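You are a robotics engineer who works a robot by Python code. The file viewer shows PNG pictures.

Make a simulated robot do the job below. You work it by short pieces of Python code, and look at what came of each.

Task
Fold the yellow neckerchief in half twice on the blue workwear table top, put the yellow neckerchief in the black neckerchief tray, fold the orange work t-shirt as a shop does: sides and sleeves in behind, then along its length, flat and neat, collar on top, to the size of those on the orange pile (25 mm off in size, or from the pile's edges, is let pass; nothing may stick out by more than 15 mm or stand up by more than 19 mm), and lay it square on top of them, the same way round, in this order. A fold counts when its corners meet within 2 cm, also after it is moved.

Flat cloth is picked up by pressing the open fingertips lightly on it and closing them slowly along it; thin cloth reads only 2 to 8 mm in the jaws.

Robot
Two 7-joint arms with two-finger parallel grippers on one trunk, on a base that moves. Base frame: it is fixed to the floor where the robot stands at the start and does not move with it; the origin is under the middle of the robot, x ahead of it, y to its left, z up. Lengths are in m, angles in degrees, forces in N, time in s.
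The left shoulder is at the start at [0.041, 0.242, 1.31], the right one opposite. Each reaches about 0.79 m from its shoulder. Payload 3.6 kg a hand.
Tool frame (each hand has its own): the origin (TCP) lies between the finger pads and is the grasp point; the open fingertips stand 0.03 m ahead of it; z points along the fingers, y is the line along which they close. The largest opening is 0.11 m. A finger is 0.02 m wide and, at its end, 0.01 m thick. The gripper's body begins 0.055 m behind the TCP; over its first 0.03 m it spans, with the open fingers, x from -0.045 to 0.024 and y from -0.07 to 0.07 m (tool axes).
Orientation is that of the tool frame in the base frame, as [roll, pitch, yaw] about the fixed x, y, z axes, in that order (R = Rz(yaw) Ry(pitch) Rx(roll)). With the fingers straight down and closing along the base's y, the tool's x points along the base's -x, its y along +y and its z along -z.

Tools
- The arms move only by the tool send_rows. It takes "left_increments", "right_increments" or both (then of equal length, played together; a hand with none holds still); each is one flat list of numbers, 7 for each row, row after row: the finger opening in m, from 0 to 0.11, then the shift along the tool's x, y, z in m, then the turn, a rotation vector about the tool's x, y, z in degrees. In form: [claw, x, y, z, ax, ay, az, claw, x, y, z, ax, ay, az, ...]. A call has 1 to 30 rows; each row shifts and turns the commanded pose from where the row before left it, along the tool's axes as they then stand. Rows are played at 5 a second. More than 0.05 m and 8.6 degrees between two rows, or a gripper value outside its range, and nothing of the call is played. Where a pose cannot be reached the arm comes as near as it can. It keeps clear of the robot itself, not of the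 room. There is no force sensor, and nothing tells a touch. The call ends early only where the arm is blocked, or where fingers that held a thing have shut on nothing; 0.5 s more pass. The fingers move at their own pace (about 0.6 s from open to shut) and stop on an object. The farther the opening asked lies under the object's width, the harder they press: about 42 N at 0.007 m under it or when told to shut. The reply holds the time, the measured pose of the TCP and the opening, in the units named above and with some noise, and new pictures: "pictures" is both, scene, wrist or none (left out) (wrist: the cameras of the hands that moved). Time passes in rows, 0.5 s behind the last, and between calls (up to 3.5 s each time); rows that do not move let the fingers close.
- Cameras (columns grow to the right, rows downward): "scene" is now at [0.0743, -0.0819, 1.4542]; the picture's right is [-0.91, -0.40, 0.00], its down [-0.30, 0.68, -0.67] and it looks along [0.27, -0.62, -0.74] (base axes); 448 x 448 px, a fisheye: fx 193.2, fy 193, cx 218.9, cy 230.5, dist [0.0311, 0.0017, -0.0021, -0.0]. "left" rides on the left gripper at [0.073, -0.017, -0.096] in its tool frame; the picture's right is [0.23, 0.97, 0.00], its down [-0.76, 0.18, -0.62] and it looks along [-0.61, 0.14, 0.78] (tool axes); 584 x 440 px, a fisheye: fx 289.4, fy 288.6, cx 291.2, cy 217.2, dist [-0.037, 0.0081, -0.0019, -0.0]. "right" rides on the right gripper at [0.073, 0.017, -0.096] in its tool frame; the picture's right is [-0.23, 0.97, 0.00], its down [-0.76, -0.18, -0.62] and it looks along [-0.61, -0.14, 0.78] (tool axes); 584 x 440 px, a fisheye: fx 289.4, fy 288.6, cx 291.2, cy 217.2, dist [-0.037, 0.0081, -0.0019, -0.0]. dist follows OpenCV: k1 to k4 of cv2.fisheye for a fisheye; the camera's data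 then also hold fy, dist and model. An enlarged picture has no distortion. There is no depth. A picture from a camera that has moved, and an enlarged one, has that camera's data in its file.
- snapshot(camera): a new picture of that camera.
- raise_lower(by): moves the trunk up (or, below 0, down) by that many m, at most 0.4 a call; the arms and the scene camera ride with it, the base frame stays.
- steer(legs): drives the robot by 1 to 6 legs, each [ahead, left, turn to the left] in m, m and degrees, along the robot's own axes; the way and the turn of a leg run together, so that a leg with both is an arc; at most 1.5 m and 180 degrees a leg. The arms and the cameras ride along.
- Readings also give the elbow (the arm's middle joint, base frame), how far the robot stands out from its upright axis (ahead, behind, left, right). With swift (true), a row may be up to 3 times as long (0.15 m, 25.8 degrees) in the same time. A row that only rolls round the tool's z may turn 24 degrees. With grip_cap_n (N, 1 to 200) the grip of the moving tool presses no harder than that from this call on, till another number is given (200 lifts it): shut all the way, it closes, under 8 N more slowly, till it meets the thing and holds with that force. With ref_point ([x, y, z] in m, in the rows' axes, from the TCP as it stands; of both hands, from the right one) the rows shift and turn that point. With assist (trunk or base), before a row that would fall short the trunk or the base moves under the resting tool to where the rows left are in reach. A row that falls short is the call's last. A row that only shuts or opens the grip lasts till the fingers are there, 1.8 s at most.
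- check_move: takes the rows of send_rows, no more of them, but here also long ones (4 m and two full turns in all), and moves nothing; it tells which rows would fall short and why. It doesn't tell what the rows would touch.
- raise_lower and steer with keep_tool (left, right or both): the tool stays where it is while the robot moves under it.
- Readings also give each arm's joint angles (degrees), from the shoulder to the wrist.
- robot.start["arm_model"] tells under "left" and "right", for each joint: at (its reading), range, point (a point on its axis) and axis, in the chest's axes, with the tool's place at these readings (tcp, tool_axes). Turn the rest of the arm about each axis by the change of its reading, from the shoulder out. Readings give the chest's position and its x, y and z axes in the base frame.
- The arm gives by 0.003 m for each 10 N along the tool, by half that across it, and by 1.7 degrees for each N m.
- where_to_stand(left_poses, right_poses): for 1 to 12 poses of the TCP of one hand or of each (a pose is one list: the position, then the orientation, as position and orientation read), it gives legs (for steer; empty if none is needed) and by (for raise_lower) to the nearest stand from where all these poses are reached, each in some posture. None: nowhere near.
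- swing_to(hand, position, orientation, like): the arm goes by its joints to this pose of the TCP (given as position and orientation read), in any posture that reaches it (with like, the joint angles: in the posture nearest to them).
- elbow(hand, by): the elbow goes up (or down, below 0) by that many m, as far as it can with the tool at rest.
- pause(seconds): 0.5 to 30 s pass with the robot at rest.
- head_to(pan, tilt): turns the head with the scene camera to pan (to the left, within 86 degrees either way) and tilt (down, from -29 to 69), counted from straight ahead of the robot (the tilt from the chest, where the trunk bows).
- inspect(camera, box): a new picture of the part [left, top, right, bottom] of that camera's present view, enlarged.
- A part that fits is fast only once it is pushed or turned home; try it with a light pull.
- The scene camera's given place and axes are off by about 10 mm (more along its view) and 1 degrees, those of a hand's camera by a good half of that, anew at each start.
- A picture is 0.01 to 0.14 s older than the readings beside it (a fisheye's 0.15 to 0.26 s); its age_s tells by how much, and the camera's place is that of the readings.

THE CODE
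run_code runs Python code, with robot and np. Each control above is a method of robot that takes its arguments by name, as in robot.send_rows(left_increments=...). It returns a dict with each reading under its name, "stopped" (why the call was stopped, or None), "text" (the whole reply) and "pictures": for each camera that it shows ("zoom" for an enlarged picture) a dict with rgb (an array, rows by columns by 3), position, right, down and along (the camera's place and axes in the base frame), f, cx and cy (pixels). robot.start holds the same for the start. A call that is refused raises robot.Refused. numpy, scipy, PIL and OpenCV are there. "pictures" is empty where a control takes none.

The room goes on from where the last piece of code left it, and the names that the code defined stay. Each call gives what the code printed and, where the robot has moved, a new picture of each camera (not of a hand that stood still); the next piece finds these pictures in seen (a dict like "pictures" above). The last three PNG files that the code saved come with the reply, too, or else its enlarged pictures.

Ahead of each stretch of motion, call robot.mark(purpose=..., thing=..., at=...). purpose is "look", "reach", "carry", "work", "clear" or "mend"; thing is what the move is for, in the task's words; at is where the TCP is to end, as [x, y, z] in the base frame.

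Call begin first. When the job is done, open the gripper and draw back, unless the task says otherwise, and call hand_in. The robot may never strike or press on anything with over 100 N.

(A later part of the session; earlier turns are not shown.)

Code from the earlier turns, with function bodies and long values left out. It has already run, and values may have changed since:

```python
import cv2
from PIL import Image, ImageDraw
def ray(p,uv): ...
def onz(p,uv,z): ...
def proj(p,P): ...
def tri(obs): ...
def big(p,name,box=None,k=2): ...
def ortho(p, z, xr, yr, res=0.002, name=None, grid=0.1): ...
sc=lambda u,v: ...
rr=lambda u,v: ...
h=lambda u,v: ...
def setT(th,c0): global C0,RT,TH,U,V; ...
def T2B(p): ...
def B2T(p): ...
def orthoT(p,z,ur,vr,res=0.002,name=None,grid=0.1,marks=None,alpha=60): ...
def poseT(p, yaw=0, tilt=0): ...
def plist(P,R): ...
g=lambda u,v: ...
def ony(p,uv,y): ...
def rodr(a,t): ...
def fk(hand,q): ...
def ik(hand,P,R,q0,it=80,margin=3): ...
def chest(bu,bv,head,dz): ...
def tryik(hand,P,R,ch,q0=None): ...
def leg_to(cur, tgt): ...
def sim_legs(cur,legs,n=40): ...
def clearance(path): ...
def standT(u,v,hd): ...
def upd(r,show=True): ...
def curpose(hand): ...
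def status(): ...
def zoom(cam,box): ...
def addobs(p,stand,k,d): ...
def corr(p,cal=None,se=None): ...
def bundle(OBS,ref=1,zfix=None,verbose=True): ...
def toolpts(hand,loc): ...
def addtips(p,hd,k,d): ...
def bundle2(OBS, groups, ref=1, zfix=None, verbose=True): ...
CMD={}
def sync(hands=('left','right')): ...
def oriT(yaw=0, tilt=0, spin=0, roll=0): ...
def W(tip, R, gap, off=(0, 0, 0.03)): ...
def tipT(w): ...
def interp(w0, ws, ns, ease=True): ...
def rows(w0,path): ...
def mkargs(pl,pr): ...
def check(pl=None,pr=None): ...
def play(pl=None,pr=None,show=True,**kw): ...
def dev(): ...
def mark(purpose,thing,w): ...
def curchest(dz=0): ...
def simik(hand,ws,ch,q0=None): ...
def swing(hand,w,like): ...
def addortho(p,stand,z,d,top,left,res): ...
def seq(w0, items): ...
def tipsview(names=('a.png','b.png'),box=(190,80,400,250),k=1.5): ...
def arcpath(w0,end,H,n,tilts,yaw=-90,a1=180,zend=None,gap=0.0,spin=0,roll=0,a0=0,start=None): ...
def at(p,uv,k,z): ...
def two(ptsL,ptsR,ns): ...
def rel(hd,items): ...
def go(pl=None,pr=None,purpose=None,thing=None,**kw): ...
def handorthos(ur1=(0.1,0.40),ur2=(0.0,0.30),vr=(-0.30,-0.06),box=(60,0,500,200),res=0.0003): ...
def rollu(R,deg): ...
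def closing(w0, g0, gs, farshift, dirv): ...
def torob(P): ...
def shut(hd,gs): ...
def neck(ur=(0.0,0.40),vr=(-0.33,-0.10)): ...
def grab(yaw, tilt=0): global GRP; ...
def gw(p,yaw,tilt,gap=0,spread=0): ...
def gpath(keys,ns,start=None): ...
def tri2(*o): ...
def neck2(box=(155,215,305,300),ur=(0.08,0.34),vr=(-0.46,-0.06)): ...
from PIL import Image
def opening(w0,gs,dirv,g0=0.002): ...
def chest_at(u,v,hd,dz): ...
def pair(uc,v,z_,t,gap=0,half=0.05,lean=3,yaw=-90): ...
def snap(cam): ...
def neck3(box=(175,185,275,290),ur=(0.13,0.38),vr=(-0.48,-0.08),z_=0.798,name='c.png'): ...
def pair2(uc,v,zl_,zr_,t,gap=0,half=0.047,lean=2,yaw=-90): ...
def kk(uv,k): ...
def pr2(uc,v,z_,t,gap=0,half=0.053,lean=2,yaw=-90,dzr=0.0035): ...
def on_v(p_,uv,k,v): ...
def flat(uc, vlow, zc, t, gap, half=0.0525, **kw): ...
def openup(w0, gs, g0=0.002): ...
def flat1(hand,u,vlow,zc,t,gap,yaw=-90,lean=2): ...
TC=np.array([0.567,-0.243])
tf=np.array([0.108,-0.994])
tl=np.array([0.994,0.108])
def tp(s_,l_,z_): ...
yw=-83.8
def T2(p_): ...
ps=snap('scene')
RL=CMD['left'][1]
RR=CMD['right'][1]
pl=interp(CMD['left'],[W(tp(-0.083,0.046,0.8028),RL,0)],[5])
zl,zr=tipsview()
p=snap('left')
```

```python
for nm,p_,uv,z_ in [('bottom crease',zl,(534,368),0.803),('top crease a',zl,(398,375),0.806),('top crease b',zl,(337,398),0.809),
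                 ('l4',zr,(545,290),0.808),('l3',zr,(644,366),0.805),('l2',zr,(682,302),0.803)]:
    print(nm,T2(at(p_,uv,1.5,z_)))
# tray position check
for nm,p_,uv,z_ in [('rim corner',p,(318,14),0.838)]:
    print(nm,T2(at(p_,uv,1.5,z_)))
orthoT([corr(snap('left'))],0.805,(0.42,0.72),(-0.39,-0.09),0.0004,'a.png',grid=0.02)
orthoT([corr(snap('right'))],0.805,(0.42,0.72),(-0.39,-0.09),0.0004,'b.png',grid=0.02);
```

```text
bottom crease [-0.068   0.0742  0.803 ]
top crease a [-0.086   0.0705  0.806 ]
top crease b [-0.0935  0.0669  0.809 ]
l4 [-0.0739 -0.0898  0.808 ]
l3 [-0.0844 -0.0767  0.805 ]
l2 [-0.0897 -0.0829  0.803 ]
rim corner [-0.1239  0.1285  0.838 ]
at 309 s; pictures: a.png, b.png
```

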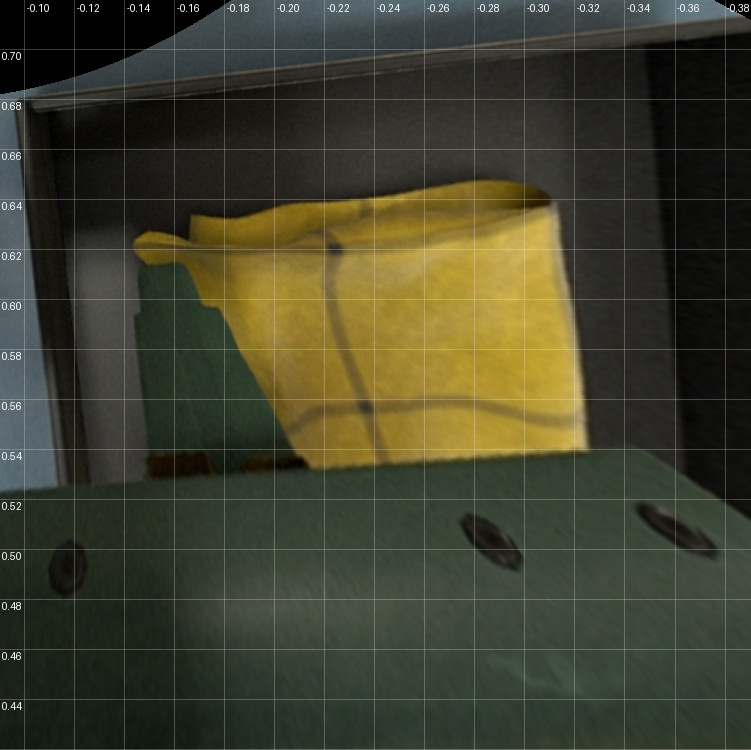

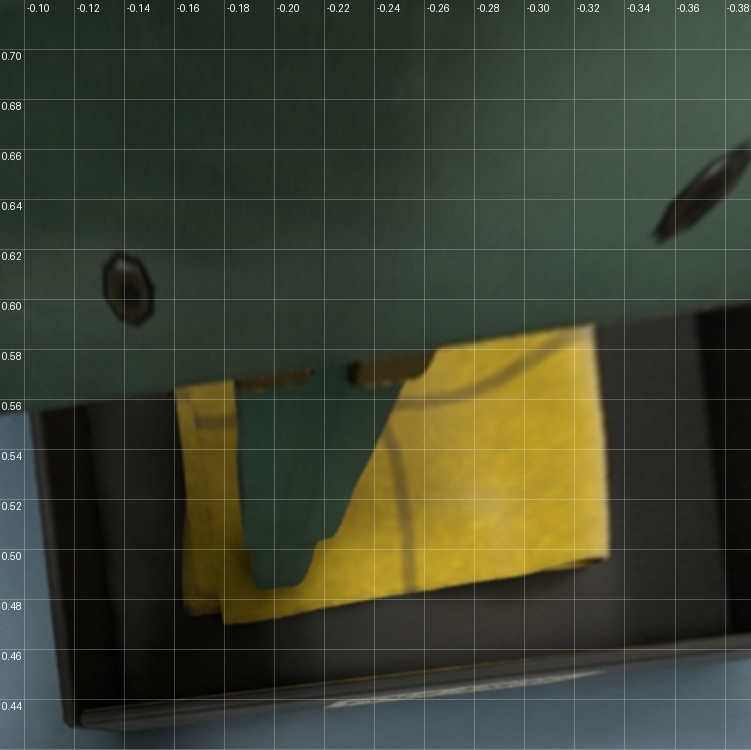

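```python
zl0,zr0=zl,zr
pl,pr=two([W(tp(-0.083,0.046,0.810),RL,0),W(tp(-0.070,0.046,0.835),RL,0)],[W(tp(-0.050,-0.068,0.815),RR,0),W(tp(-0.045,-0.058,0.839),RR,0)],[2,3])
r=go(pl,pr,'clear','yellow neckerchief')
zl,zr=tipsview(box=(190,110,400,280))
```

```text
NOTE ["left joints allow a turn about the tool's z of: [200.0, -150.0]", "right joints allow a turn about the tool's z of: [150.0, -190.0]"]
t 310.4 base T [0.5121 0.2802] -83.6 chest z 1.1893
left tcp [ 0.6052 -0.1664  0.8657] tip [ 0.6044 -0.1675  0.8357] z [-0.03 -0.04 -1.  ] y [ 0.11 -0.99  0.04] gap 0.0 q [  60   16  -66   97   97 -126   22] elb [ 0.85 -0.    1.  ]
right tcp [ 0.5035 -0.2028  0.8689] tip [ 0.5047 -0.2037  0.8389] z [ 0.04 -0.03 -1.  ] y [-0.1   0.99 -0.03] gap 0.0 q [  53   13  -52   94   95 -137   18] elb [ 0.26 -0.05  0.98]
 dev left [-0.7  0.9  0.7] [-0.1 -0.3 -0. ]
 dev right [ 0.2  0.8 -0.1] [ 0.  -0.1 -0.2]
at 310 s; pictures: scene, right, left, a.png, b.png
```

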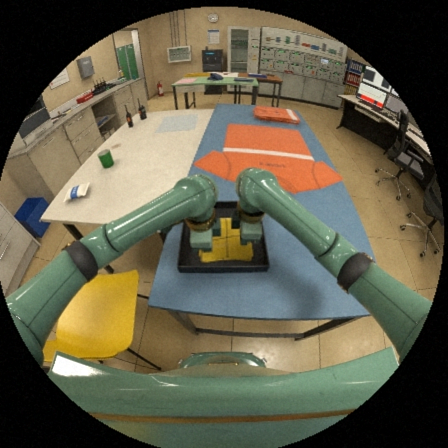

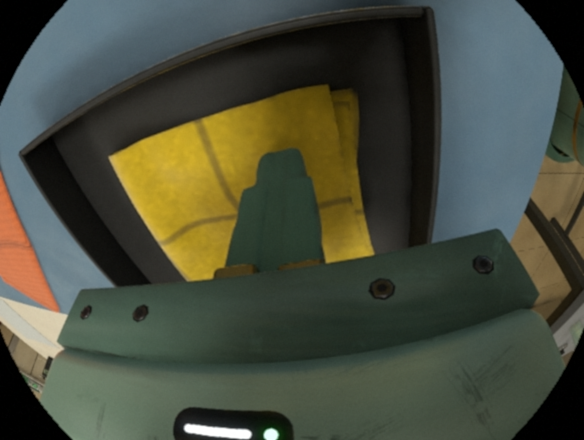

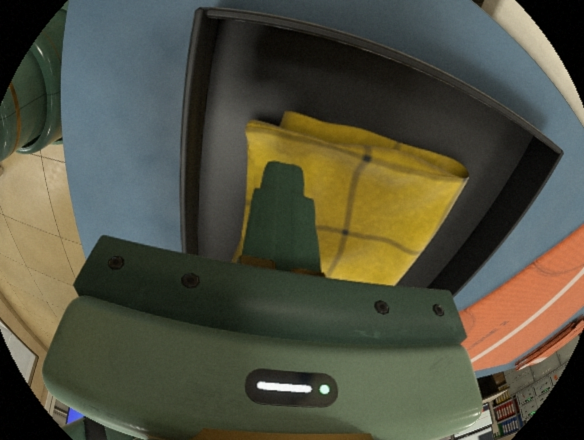

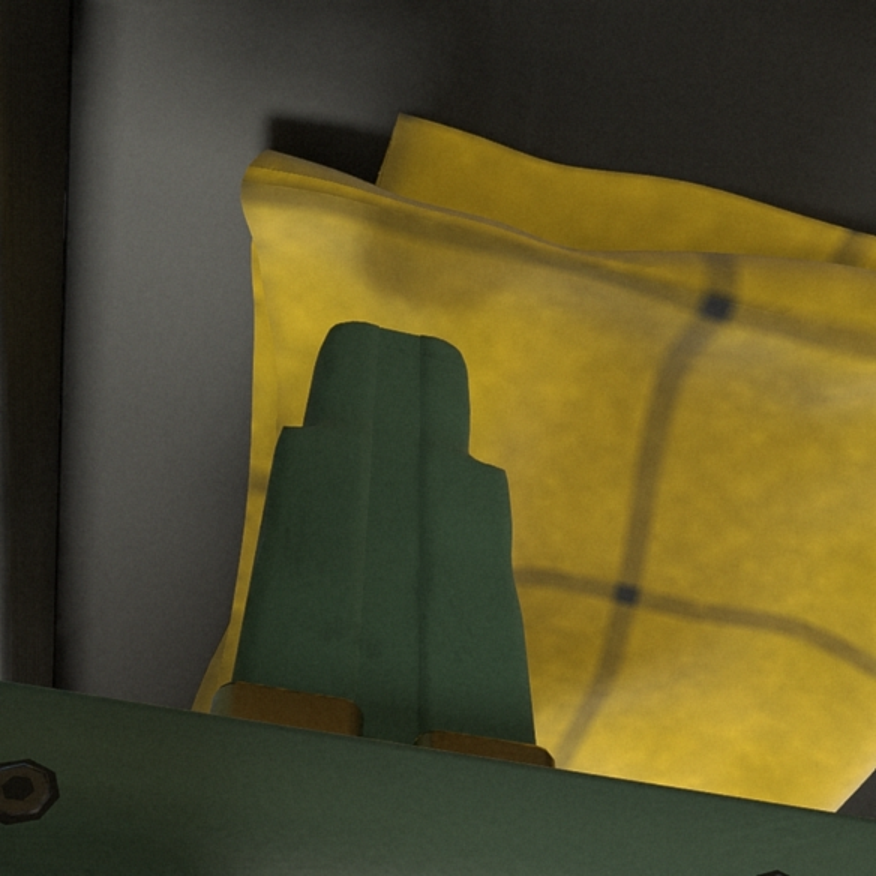

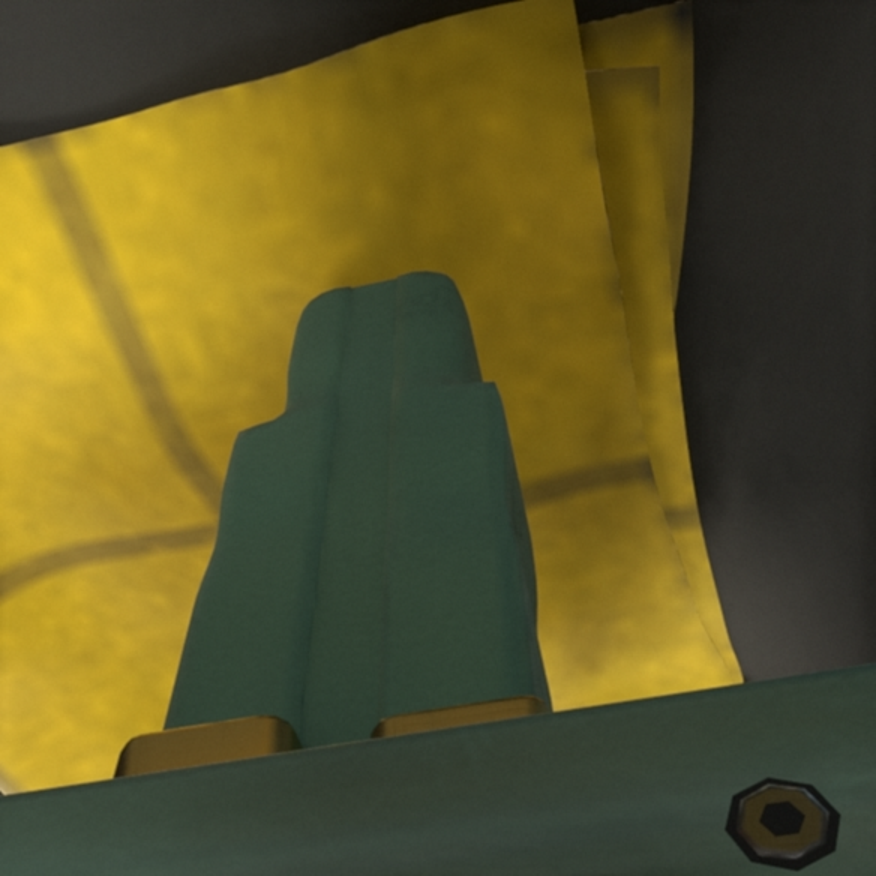

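```python
zr=zoom('right',(290,60,390,160));big(zr,'b.png',None,1.5)
zl=zoom('left',(220,80,320,180));big(zl,'a.png',None,1.5)
zs=zoom('scene',(185,205,265,285));big(zs,'c.png',None,2)
print(zr['rgb'].shape,zs['rgb'].shape)
```

```text
(584, 584, 3) (448, 448, 3)
at 310 s; pictures: b.png, a.png, c.png
```

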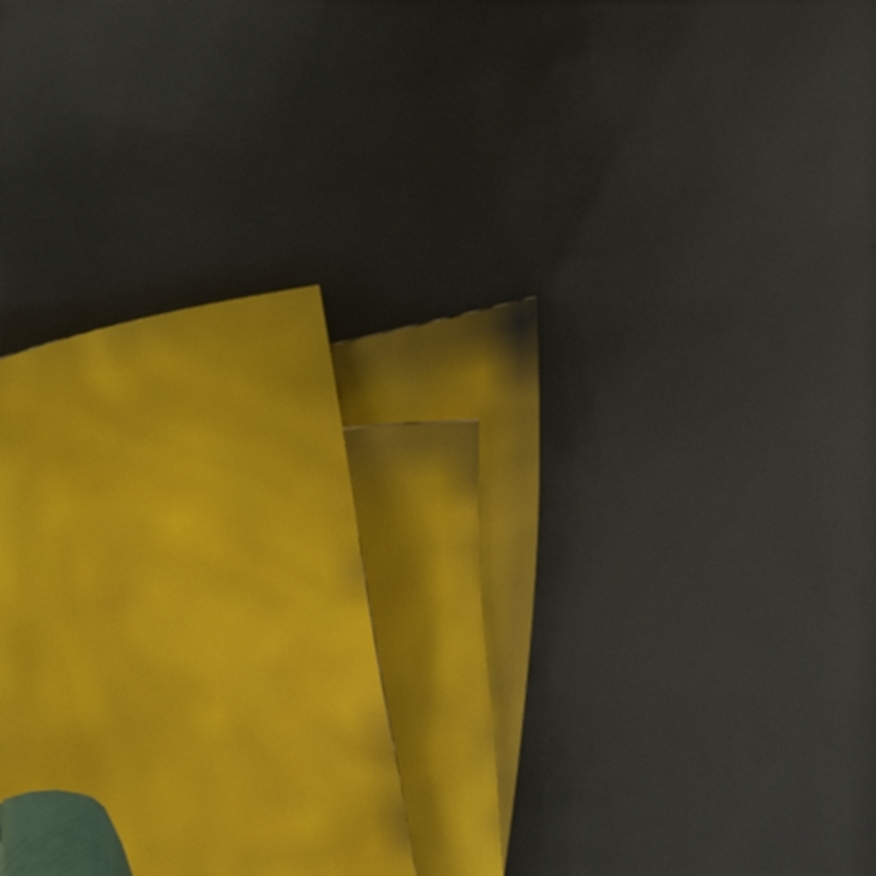

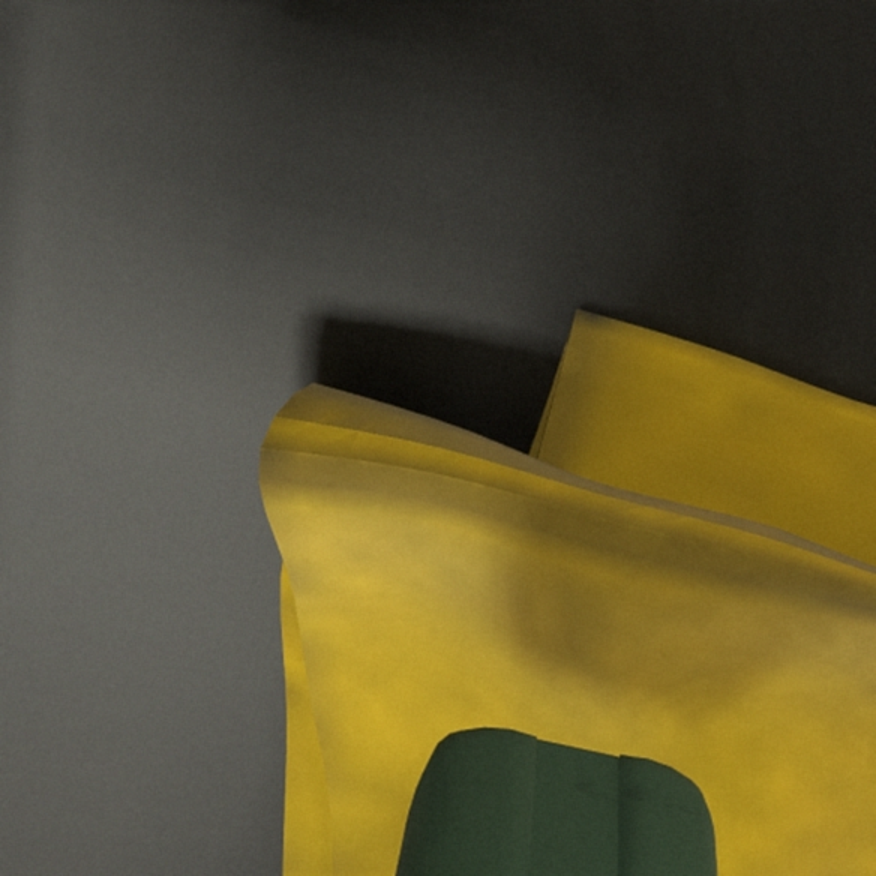

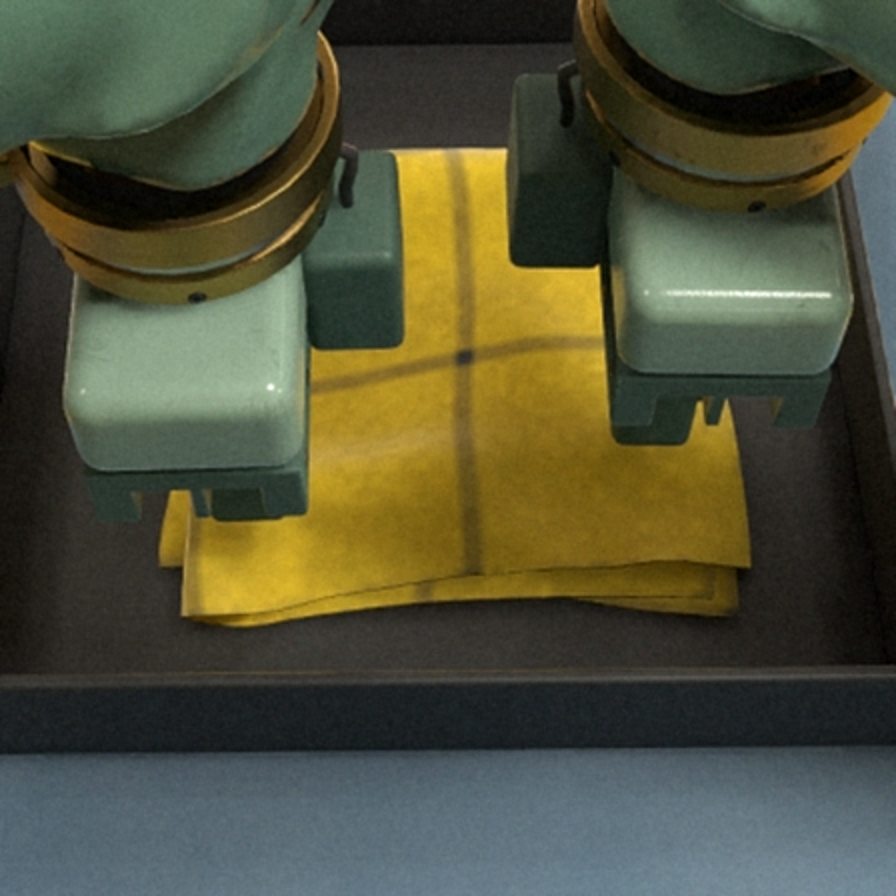

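```python
PTS={}
for nm,p_,uv,uvs in [('bottom crease',zl,(577,309),(160,566)),('top crease',zl,(314,384),(182,614)),
                 ('l4',zr,(319,285),(750,568)),('l3',zr,(479,421),(713,597)),('l2',zr,(537,296),(737,615))]:
    X,e=tri2((p_,uv,1.5),(zs,uvs,2));PTS[nm]=T2(X);print(nm,T2(X),e,'| at z:',T2(at(p_,uv,1.5,0.805)),T2(at(zs,uvs,2,0.805)))
for a_,b_ in [('l4','l3'),('l4','l2'),('l3','l2'),('top crease','bottom crease')]:
    print(a_,b_,np.round(PTS[a_]-PTS[b_],4),np.linalg.norm(PTS[a_]-PTS[b_]).round(4))
```

```text
bottom crease [-0.0731  0.073   0.8019] [0.0006 0.0006] | at z: [-0.0739  0.0746  0.805 ] [-0.0744  0.0722  0.805 ]
top crease [-0.0914  0.0653  0.8078] [0.0006 0.0006] | at z: [-0.0918  0.0647  0.805 ] [-0.0894  0.0652  0.805 ]
l4 [-0.0762 -0.0892  0.8076] [0.0019 0.0019] | at z: [-0.0751 -0.0869  0.805 ] [-0.076 -0.091  0.805]
l3 [-0.086  -0.078   0.8092] [0.0018 0.0018] | at z: [-0.0854 -0.0751  0.805 ] [-0.085 -0.08   0.805]
l2 [-0.0907 -0.0846  0.807 ] [0.0014 0.0014] | at z: [-0.0901 -0.0828  0.805 ] [-0.0905 -0.086   0.805 ]
l4 l3 [ 0.0098 -0.0112 -0.0016] 0.015
l4 l2 [ 0.0145 -0.0046  0.0006] 0.0152
l3 l2 [0.0047 0.0066 0.0022] 0.0084
top crease bottom crease [-0.0183 -0.0077  0.0059] 0.0207
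at 310 s; pictures: none, as the robot has not moved
```

```python
zl=zoom('left',(230,60,480,310));big(zl,'a.png',None,1.5)
def orthoTray(p,z,sr,lr,res,name):
    ss=np.arange(sr[1],sr[0],-res); ls=np.arange(lr[1],lr[0],-res)
    S_,L_=np.meshgrid(ss,ls,indexing='ij')
    Q=TC+S_[...,None]*tf+L_[...,None]*tl
    P=T2B(np.concatenate([Q,np.full(S_.shape+(1,),z)],-1))
    uv=proj(p,P).astype(np.float32)
    im=cv2.remap(p['rgb'],uv[...,0],uv[...,1],cv2.INTER_CUBIC)
    I=Image.fromarray(im);d=ImageDraw.Draw(I,'RGBA')
    for x in np.arange(np.ceil(sr[0]/0.01)*0.01,sr[1],0.01):
        r=(sr[1]-x)/res;d.line([(0,r),(I.width,r)],fill=(255,255,255,50));d.text((2,r),f'{x:.2f}')
    for y in np.arange(np.ceil(lr[0]/0.01)*0.01,lr[1],0.01):
        c=(lr[1]-y)/res;d.line([(c,0),(c,I.height)],fill=(255,255,255,50));d.text((c+2,2),f'{y:.2f}')
    I.save(name)
orthoTray(corr(zl),0.802,(-0.11,0.10),(0.0,0.10),0.00025,'b.png')
orthoTray(corr(zl),0.810,(-0.11,0.10),(0.0,0.10),0.00025,'c.png')
```

```text
at 310 s; pictures: a.png, b.png, c.png
```

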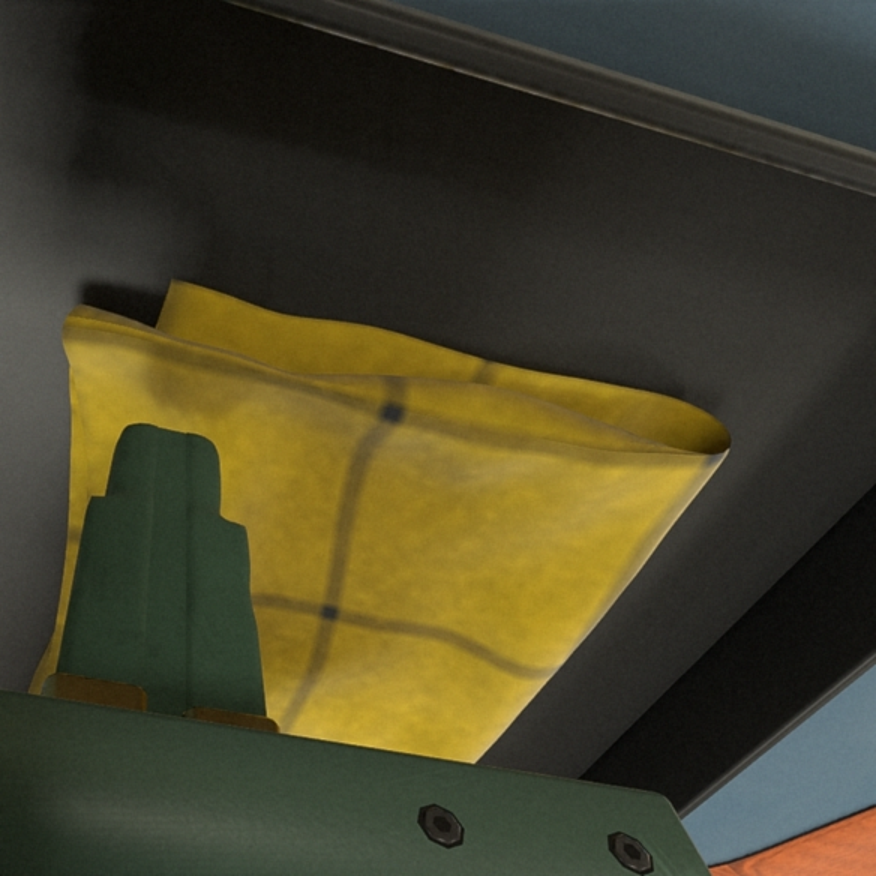

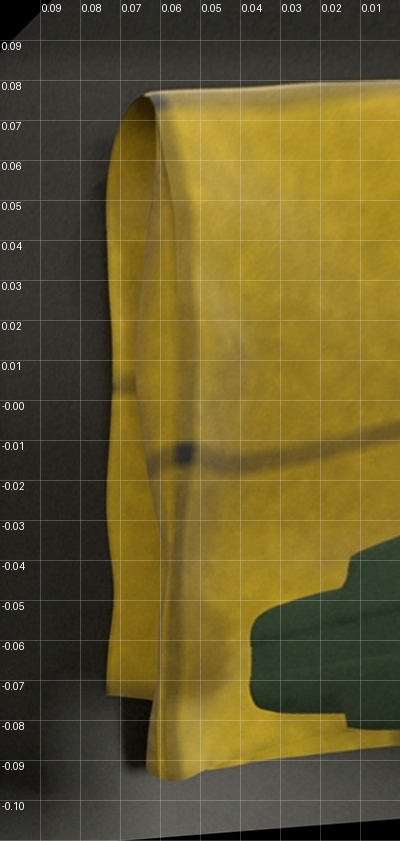

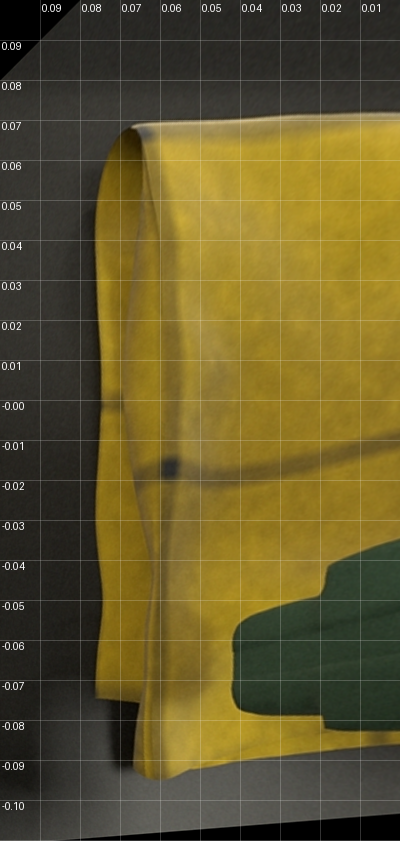

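```python
def NF(N,ang,gap,zN,tilt=1.0,roll=1.0):
    d=np.array([np.cos(np.radians(ang)),np.sin(np.radians(ang))]);h=(gap+0.01)/2
    c=np.array(N)+d*h
    return W(tp(c[0],c[1],zN+h*np.sin(np.radians(tilt))),oriT(yw+ang,tilt,-90,roll),gap)
N0=(-0.045,0.0745)
pl,pr=two([NF(N0,-20,0.075,0.822),NF(N0,-20,0.075,0.811)],[W(tp(-0.060,-0.064,0.820),RR,0),W(tp(-0.060,-0.064,0.8082),RR,0)],[5,3])
r=go(pl,pr,'reach','yellow neckerchief')
zl=zoom('left',(130,60,450,300));big(zl,'a.png',None,1.5)
zs=zoom('scene',(185,205,265,285));big(zs,'c.png',None,2)
```

```text
NOTE ["left joints allow a turn about the tool's z of: [150.0, -180.0]", "right joints allow a turn about the tool's z of: [160.0, -180.0]"]
t 312.4 base T [0.5121 0.2802] -83.6 chest z 1.1891
left tcp [ 0.6247 -0.2296  0.842 ] tip [ 0.6251 -0.2303  0.812 ] z [ 0.01 -0.02 -1.  ] y [-0.24 -0.97  0.02] gap 0.0749 q [  60   10  -60   77   89 -122  -14] elb [ 0.82 -0.01  1.01]
right tcp [ 0.4956 -0.189   0.8391] tip [ 0.4968 -0.1899  0.8091] z [ 0.04 -0.03 -1.  ] y [-0.1   0.99 -0.03] gap 0.0 q [  47   14  -51   95   89 -134   14] elb [ 0.25 -0.03  0.96]
 dev left [-1.   1.2  0.3] [-0.  -0.1 -0. ]
 dev right [-0.1  0.4  0.9] [ 0.  -0.1 -0.2]
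at 312 s; pictures: scene, right, left, a.png, c.png
```

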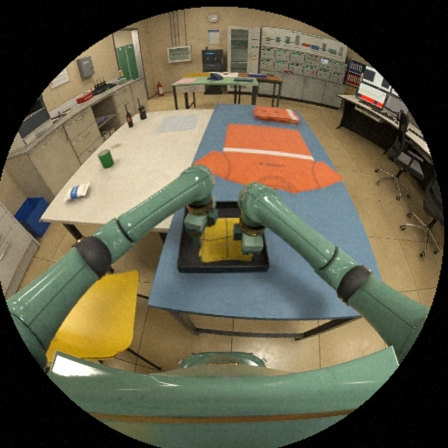

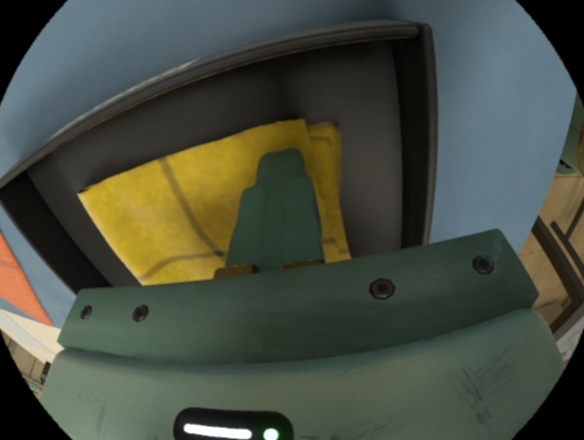

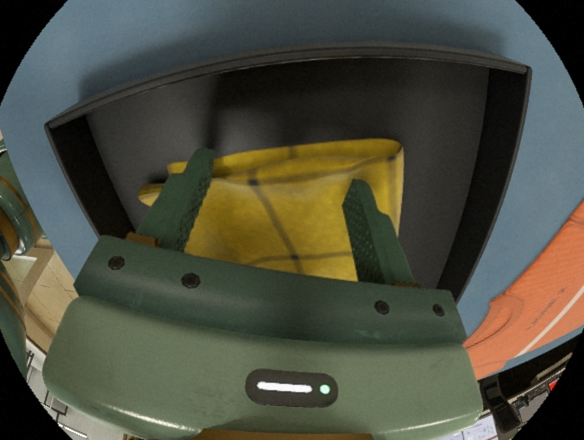

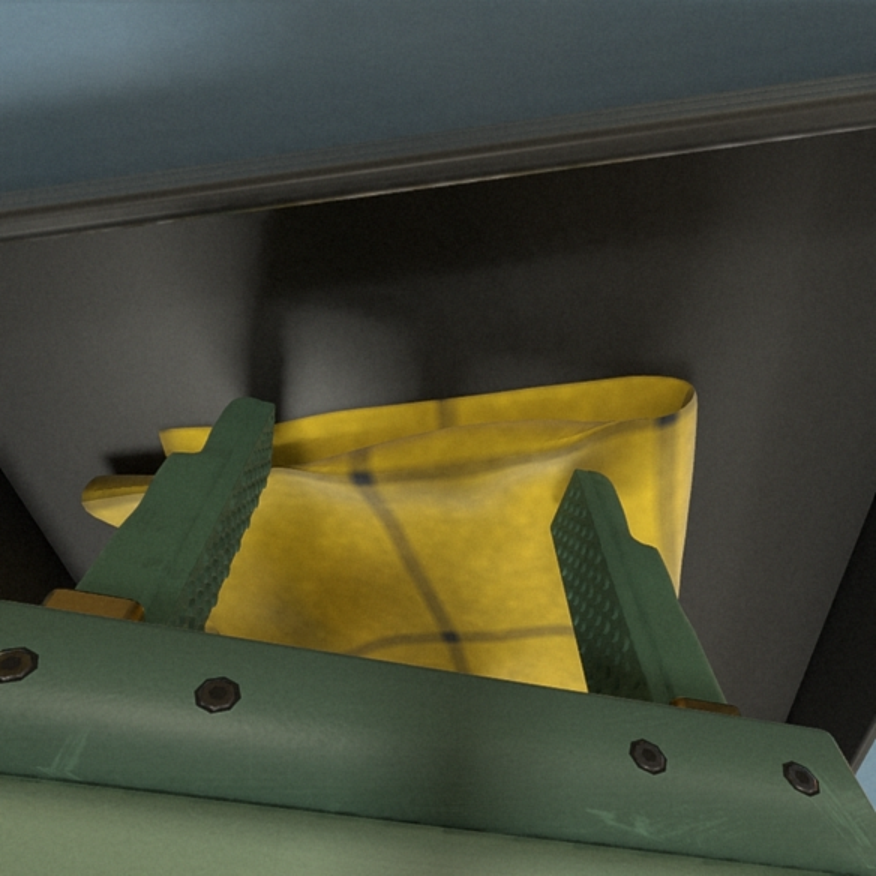

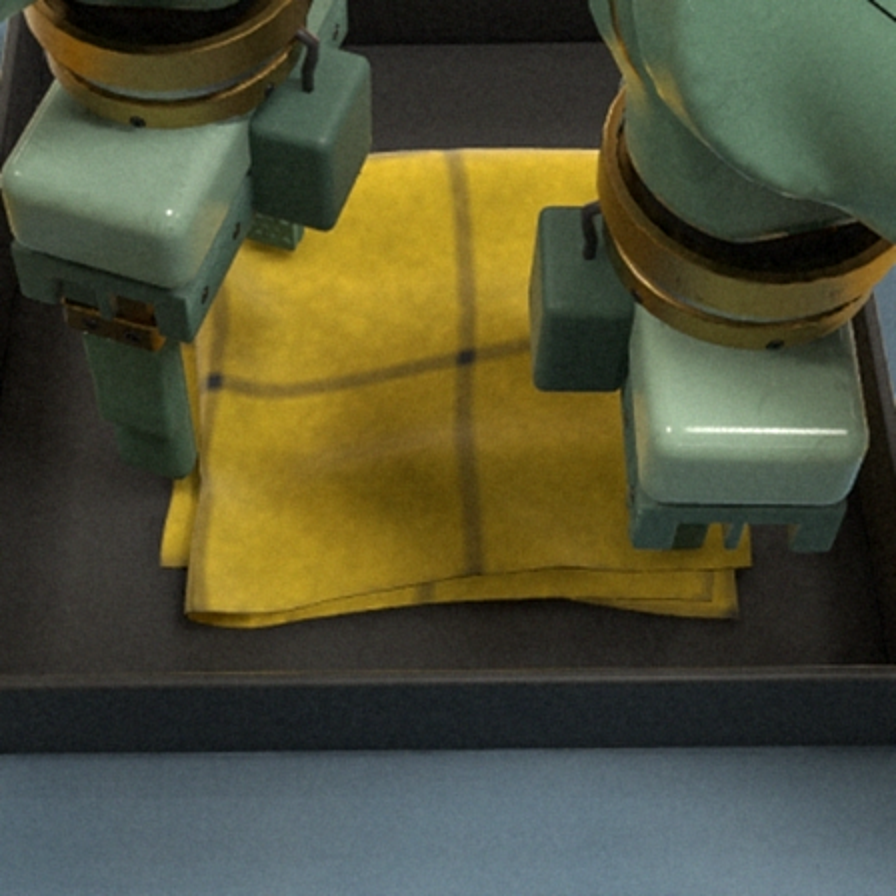

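```python
pl=[NF(N0,-20,0.075,0.807),NF(N0,-20,0.075,0.804),NF(N0,-20,0.075,0.803),NF(N0,-20,0.075,0.803)]
for f in (0.33,0.67,1.0): pl.append(NF(N0,-20+3*f,0.075+0.0125*f,0.803))
pl.append(pl[-1])
r=go(pl,None,'work','yellow neckerchief')
zl=zoom('left',(130,60,450,300));big(zl,'a.png',None,1.5)
zs=zoom('scene',(185,205,265,285));big(zs,'c.png',None,2)
```

```text
NOTE ["left joints allow a turn about the tool's z of: [150.0, -200.0]"]
t 314.4 base T [0.5121 0.2802] -83.6 chest z 1.1891
left tcp [ 0.6261 -0.2367  0.8342] tip [ 0.6265 -0.2373  0.8042] z [ 0.01 -0.02 -1.  ] y [-0.19 -0.98  0.02] gap 0.0879 q [  60    9  -60   74   87 -120  -14] elb [ 0.81 -0.02  1.01]
right tcp [ 0.4956 -0.189   0.8391] tip [ 0.4968 -0.19    0.8091] z [ 0.04 -0.03 -1.  ] y [-0.1   0.99 -0.03] gap 0.0 q [  47   14  -51   95   89 -134   14] elb [ 0.25 -0.03  0.96]
 dev left [-0.6  0.8  0.4] [ 0. -0. -0.]
 dev right [-0.1  0.3  0.9] [ 0.  -0.1 -0.2]
at 314 s; pictures: scene, left, a.png, c.png
```

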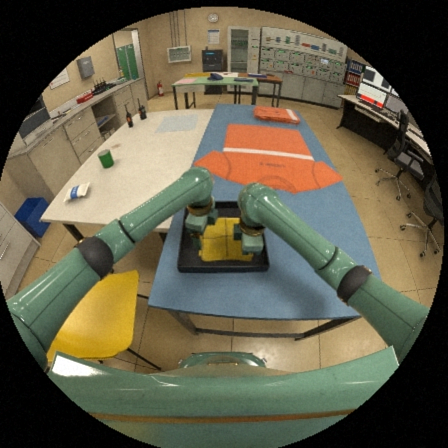

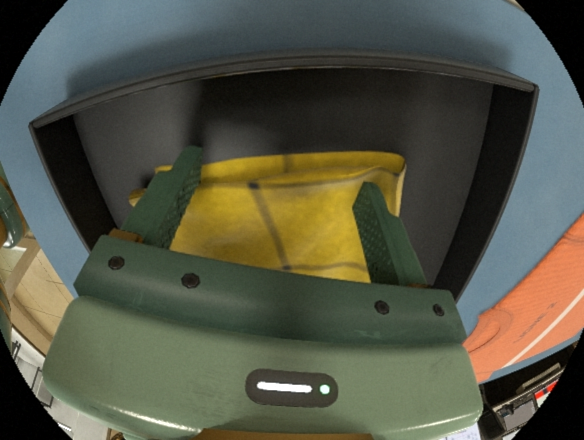

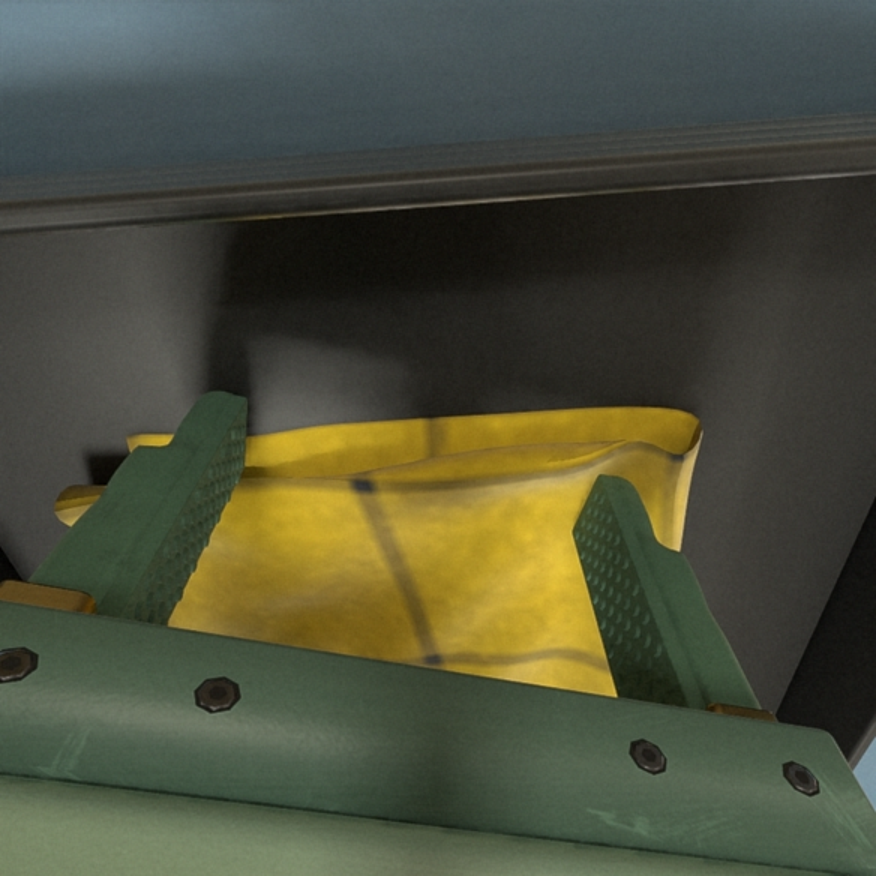

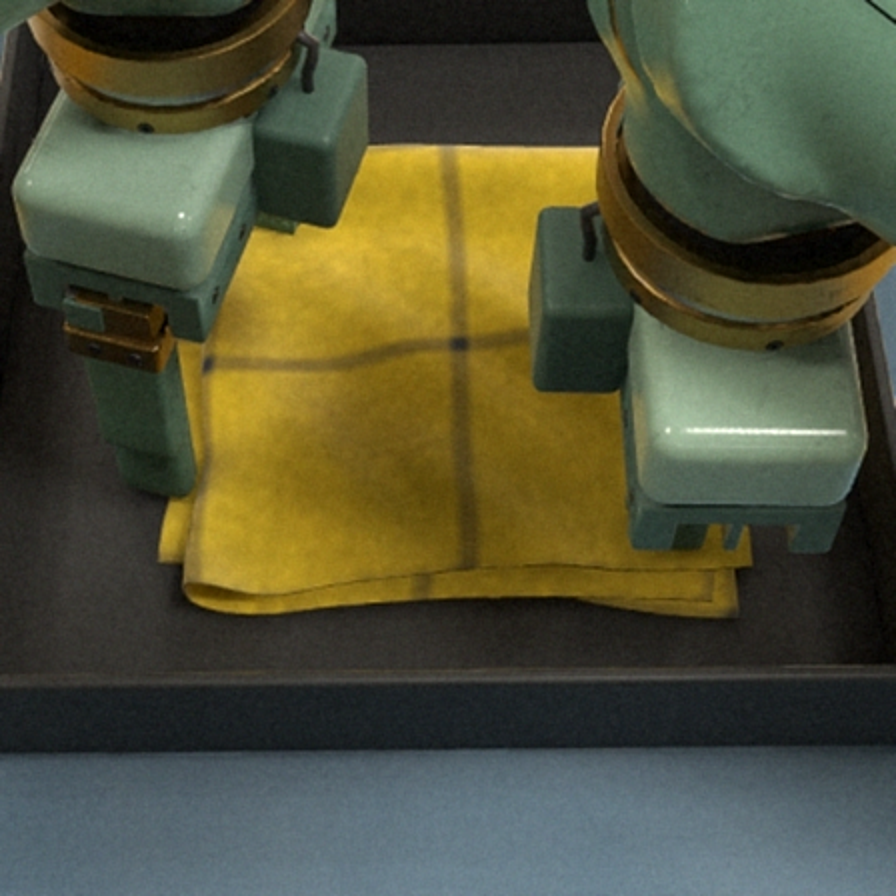

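```python
zl=zoom('left',(105,140,205,240));big(zl,'a.png',None,1.5)
zs=zoom('scene',(185,230,225,270));big(zs,'c.png',None,2)
```

```text
at 314 s; pictures: a.png, c.png
```

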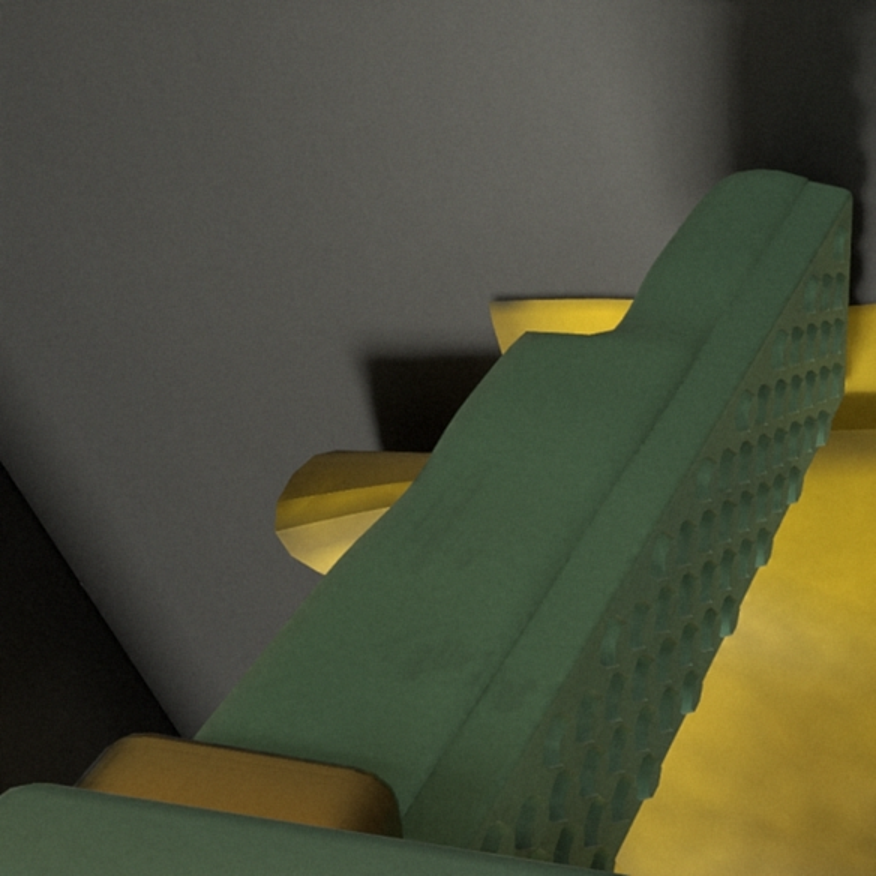

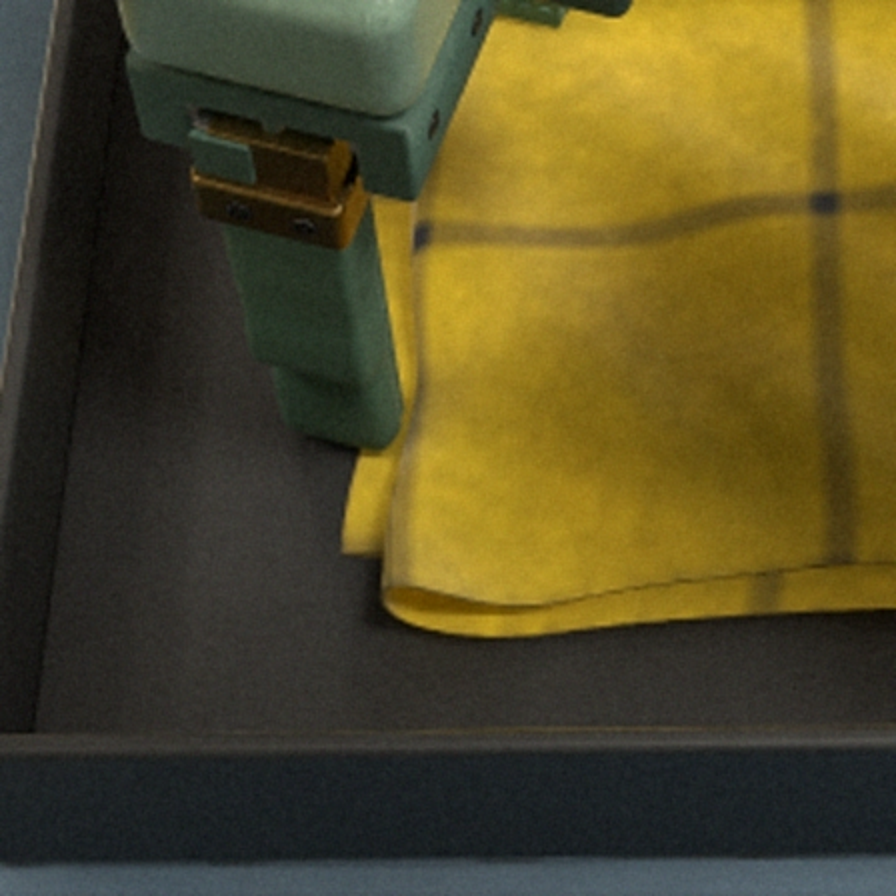

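```python
Xb,e=tri2((zl,(491,301),1.5),(zs,(342,553),2));print(T2(Xb),e)
for uv,uvs in [((315,455),(384,600)),((280,497),(386,592)),((276,530),(400,586))]:
    X,e=tri2((zl,uv,1.5),(zs,uvs,2));print(T2(X),e,np.round(X-Xb,4),np.linalg.norm(X-Xb).round(4))
```

```text
[-0.071   0.0733  0.8004] [0.0001 0.0001]
[-0.0853  0.0645  0.8094] [0.0003 0.0003] [-0.0103  0.0133  0.009 ] 0.0191
[-0.0864  0.0636  0.8142] [0.0002 0.0002] [-0.0113  0.0143  0.0138] 0.0229
[-0.0866  0.0614  0.8161] [0.0005 0.0005] [-0.0135  0.0142  0.0157] 0.0251
at 314 s; pictures: none, as the robot has not moved
```

```python
pl=[NF(N0,-16,0.0915,0.8027),NF(N0,-15,0.0955,0.8027),NF(N0,-15,0.0955,0.8027),NF(N0,-15,0.0955,0.8027)]
r=go(pl,None,'work','yellow neckerchief')
zs=zoom('scene',(185,205,265,285));big(zs,'c.png',None,2)
zl=zoom('left',(100,60,450,300));big(zl,'a.png',None,1.5)
```

```text
NOTE ["left joints allow a turn about the tool's z of: [150.0, -200.0]"]
t 315.3 base T [0.5121 0.2802] -83.6 chest z 1.1891
left tcp [ 0.6268 -0.2408  0.8345] tip [ 0.6273 -0.2414  0.8045] z [ 0.01 -0.02 -1.  ] y [-0.15 -0.99  0.02] gap 0.0958 q [  61    9  -60   73   87 -120  -13] elb [ 0.81 -0.02  1.01]
right tcp [ 0.4956 -0.189   0.8391] tip [ 0.4969 -0.19    0.8091] z [ 0.04 -0.03 -1.  ] y [-0.1   0.99 -0.04] gap 0.0 q [  47   14  -51   95   89 -134   14] elb [ 0.25 -0.03  0.96]
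 dev left [-0.9  1.   0.9] [ 0.  -0.   0.1]
 dev right [-0.1  0.3  0.9] [-0.1 -0.1 -0.2]
at 315 s; pictures: scene, left, c.png, a.png
```

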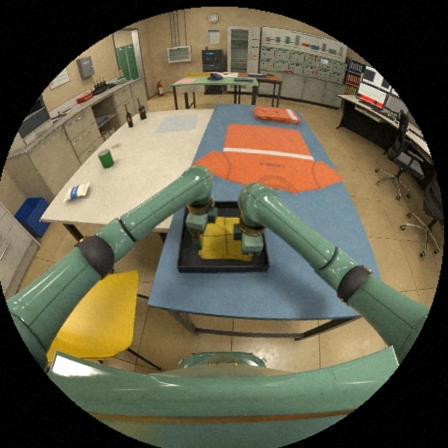

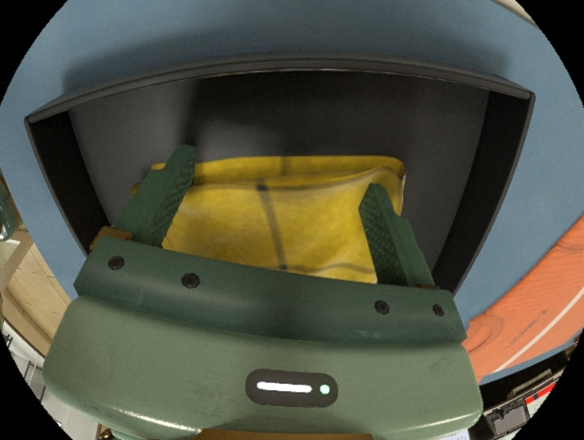

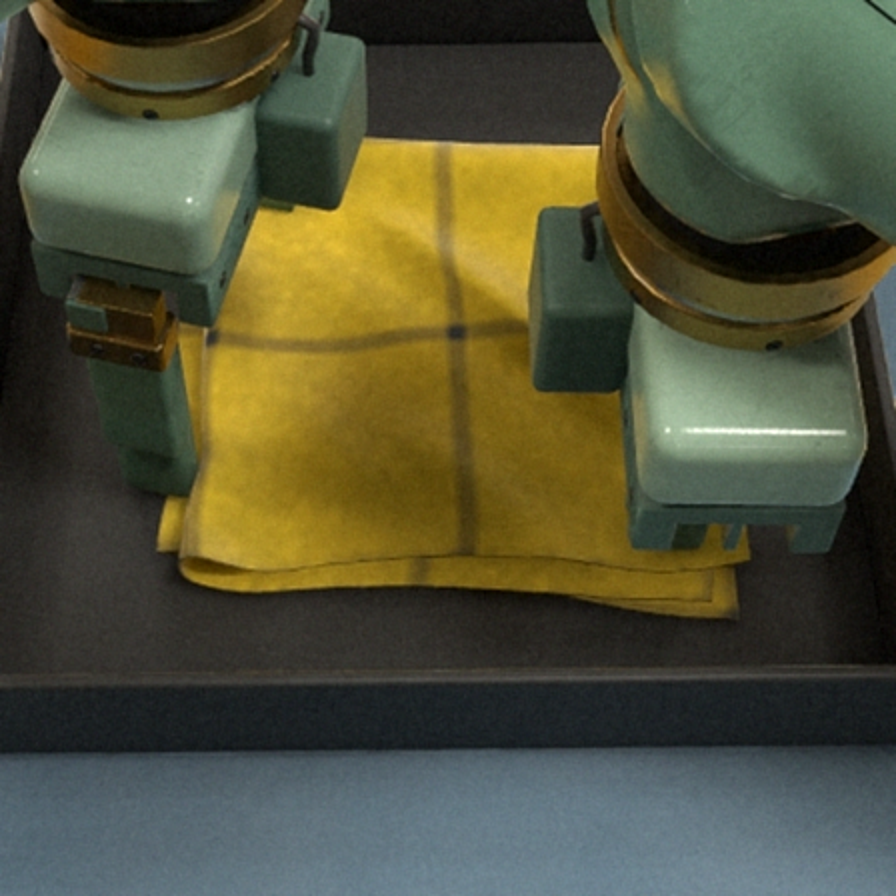

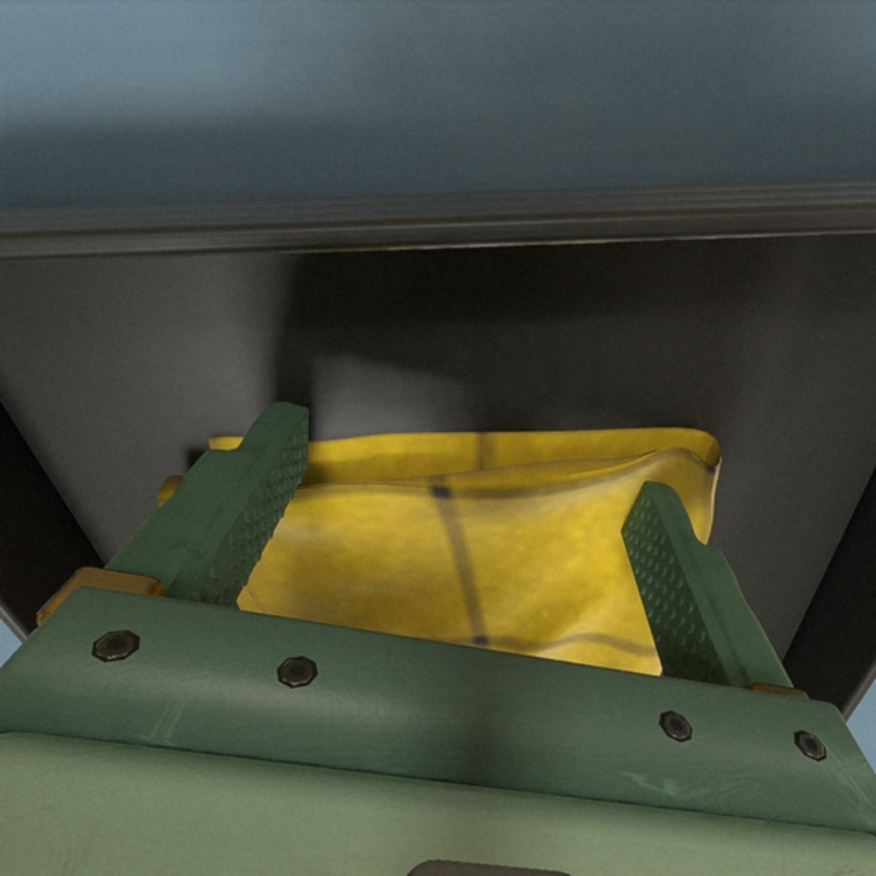

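```python
wl=[NF(N0,-15,0.0955,0.812),NF((-0.055,0.07),-12,0.0955,0.835),W(tp(-0.045,0.055,0.86),oriT(yw-4,2,-90,-2),0.0955)]
wr=[CMD['right'],W(tp(-0.060,-0.064,0.822),RR,0),W(tp(-0.055,-0.066,0.852),RR,0)]
pl,pr=two(wl,wr,[2,2,3])
r=go(pl,pr,'clear','yellow neckerchief')
zs=zoom('scene',(185,205,265,285));big(zs,'c.png',None,2)
zl=zoom('left',(170,70,290,190));big(zl,'a.png',None,1.5)
zr=zoom('right',(270,50,370,150));big(zr,'b.png',None,1.5)
```

```text
NOTE ["left joints allow a turn about the tool's z of: [190.0, -160.0]", "right joints allow a turn about the tool's z of: [150.0, -200.0]"]
t 317.8 base T [0.5121 0.2802] -83.6 chest z 1.1897
left tcp [ 0.6174 -0.1906  0.8901] tip [ 0.6164 -0.1916  0.8601] z [-0.04 -0.03 -1.  ] y [ 0.04 -1.    0.03] gap 0.0959 q [  62   16  -62   94  101 -130   16] elb [ 0.85 -0.01  1.02]
right tcp [ 0.4943 -0.1936  0.8827] tip [ 0.4955 -0.1945  0.8527] z [ 0.04 -0.03 -1.  ] y [-0.1   0.99 -0.03] gap 0.0 q [  53   15  -52   98  100 -141   23] elb [ 0.25 -0.05  0.98]
 dev left [-0.4  0.7  0.1] [0.1 0.1 0.1]
 dev right [0.  0.9 0.7] [ 0.  -0.1 -0.2]
at 318 s; pictures: scene, right, left, c.png, a.png, b.png
```

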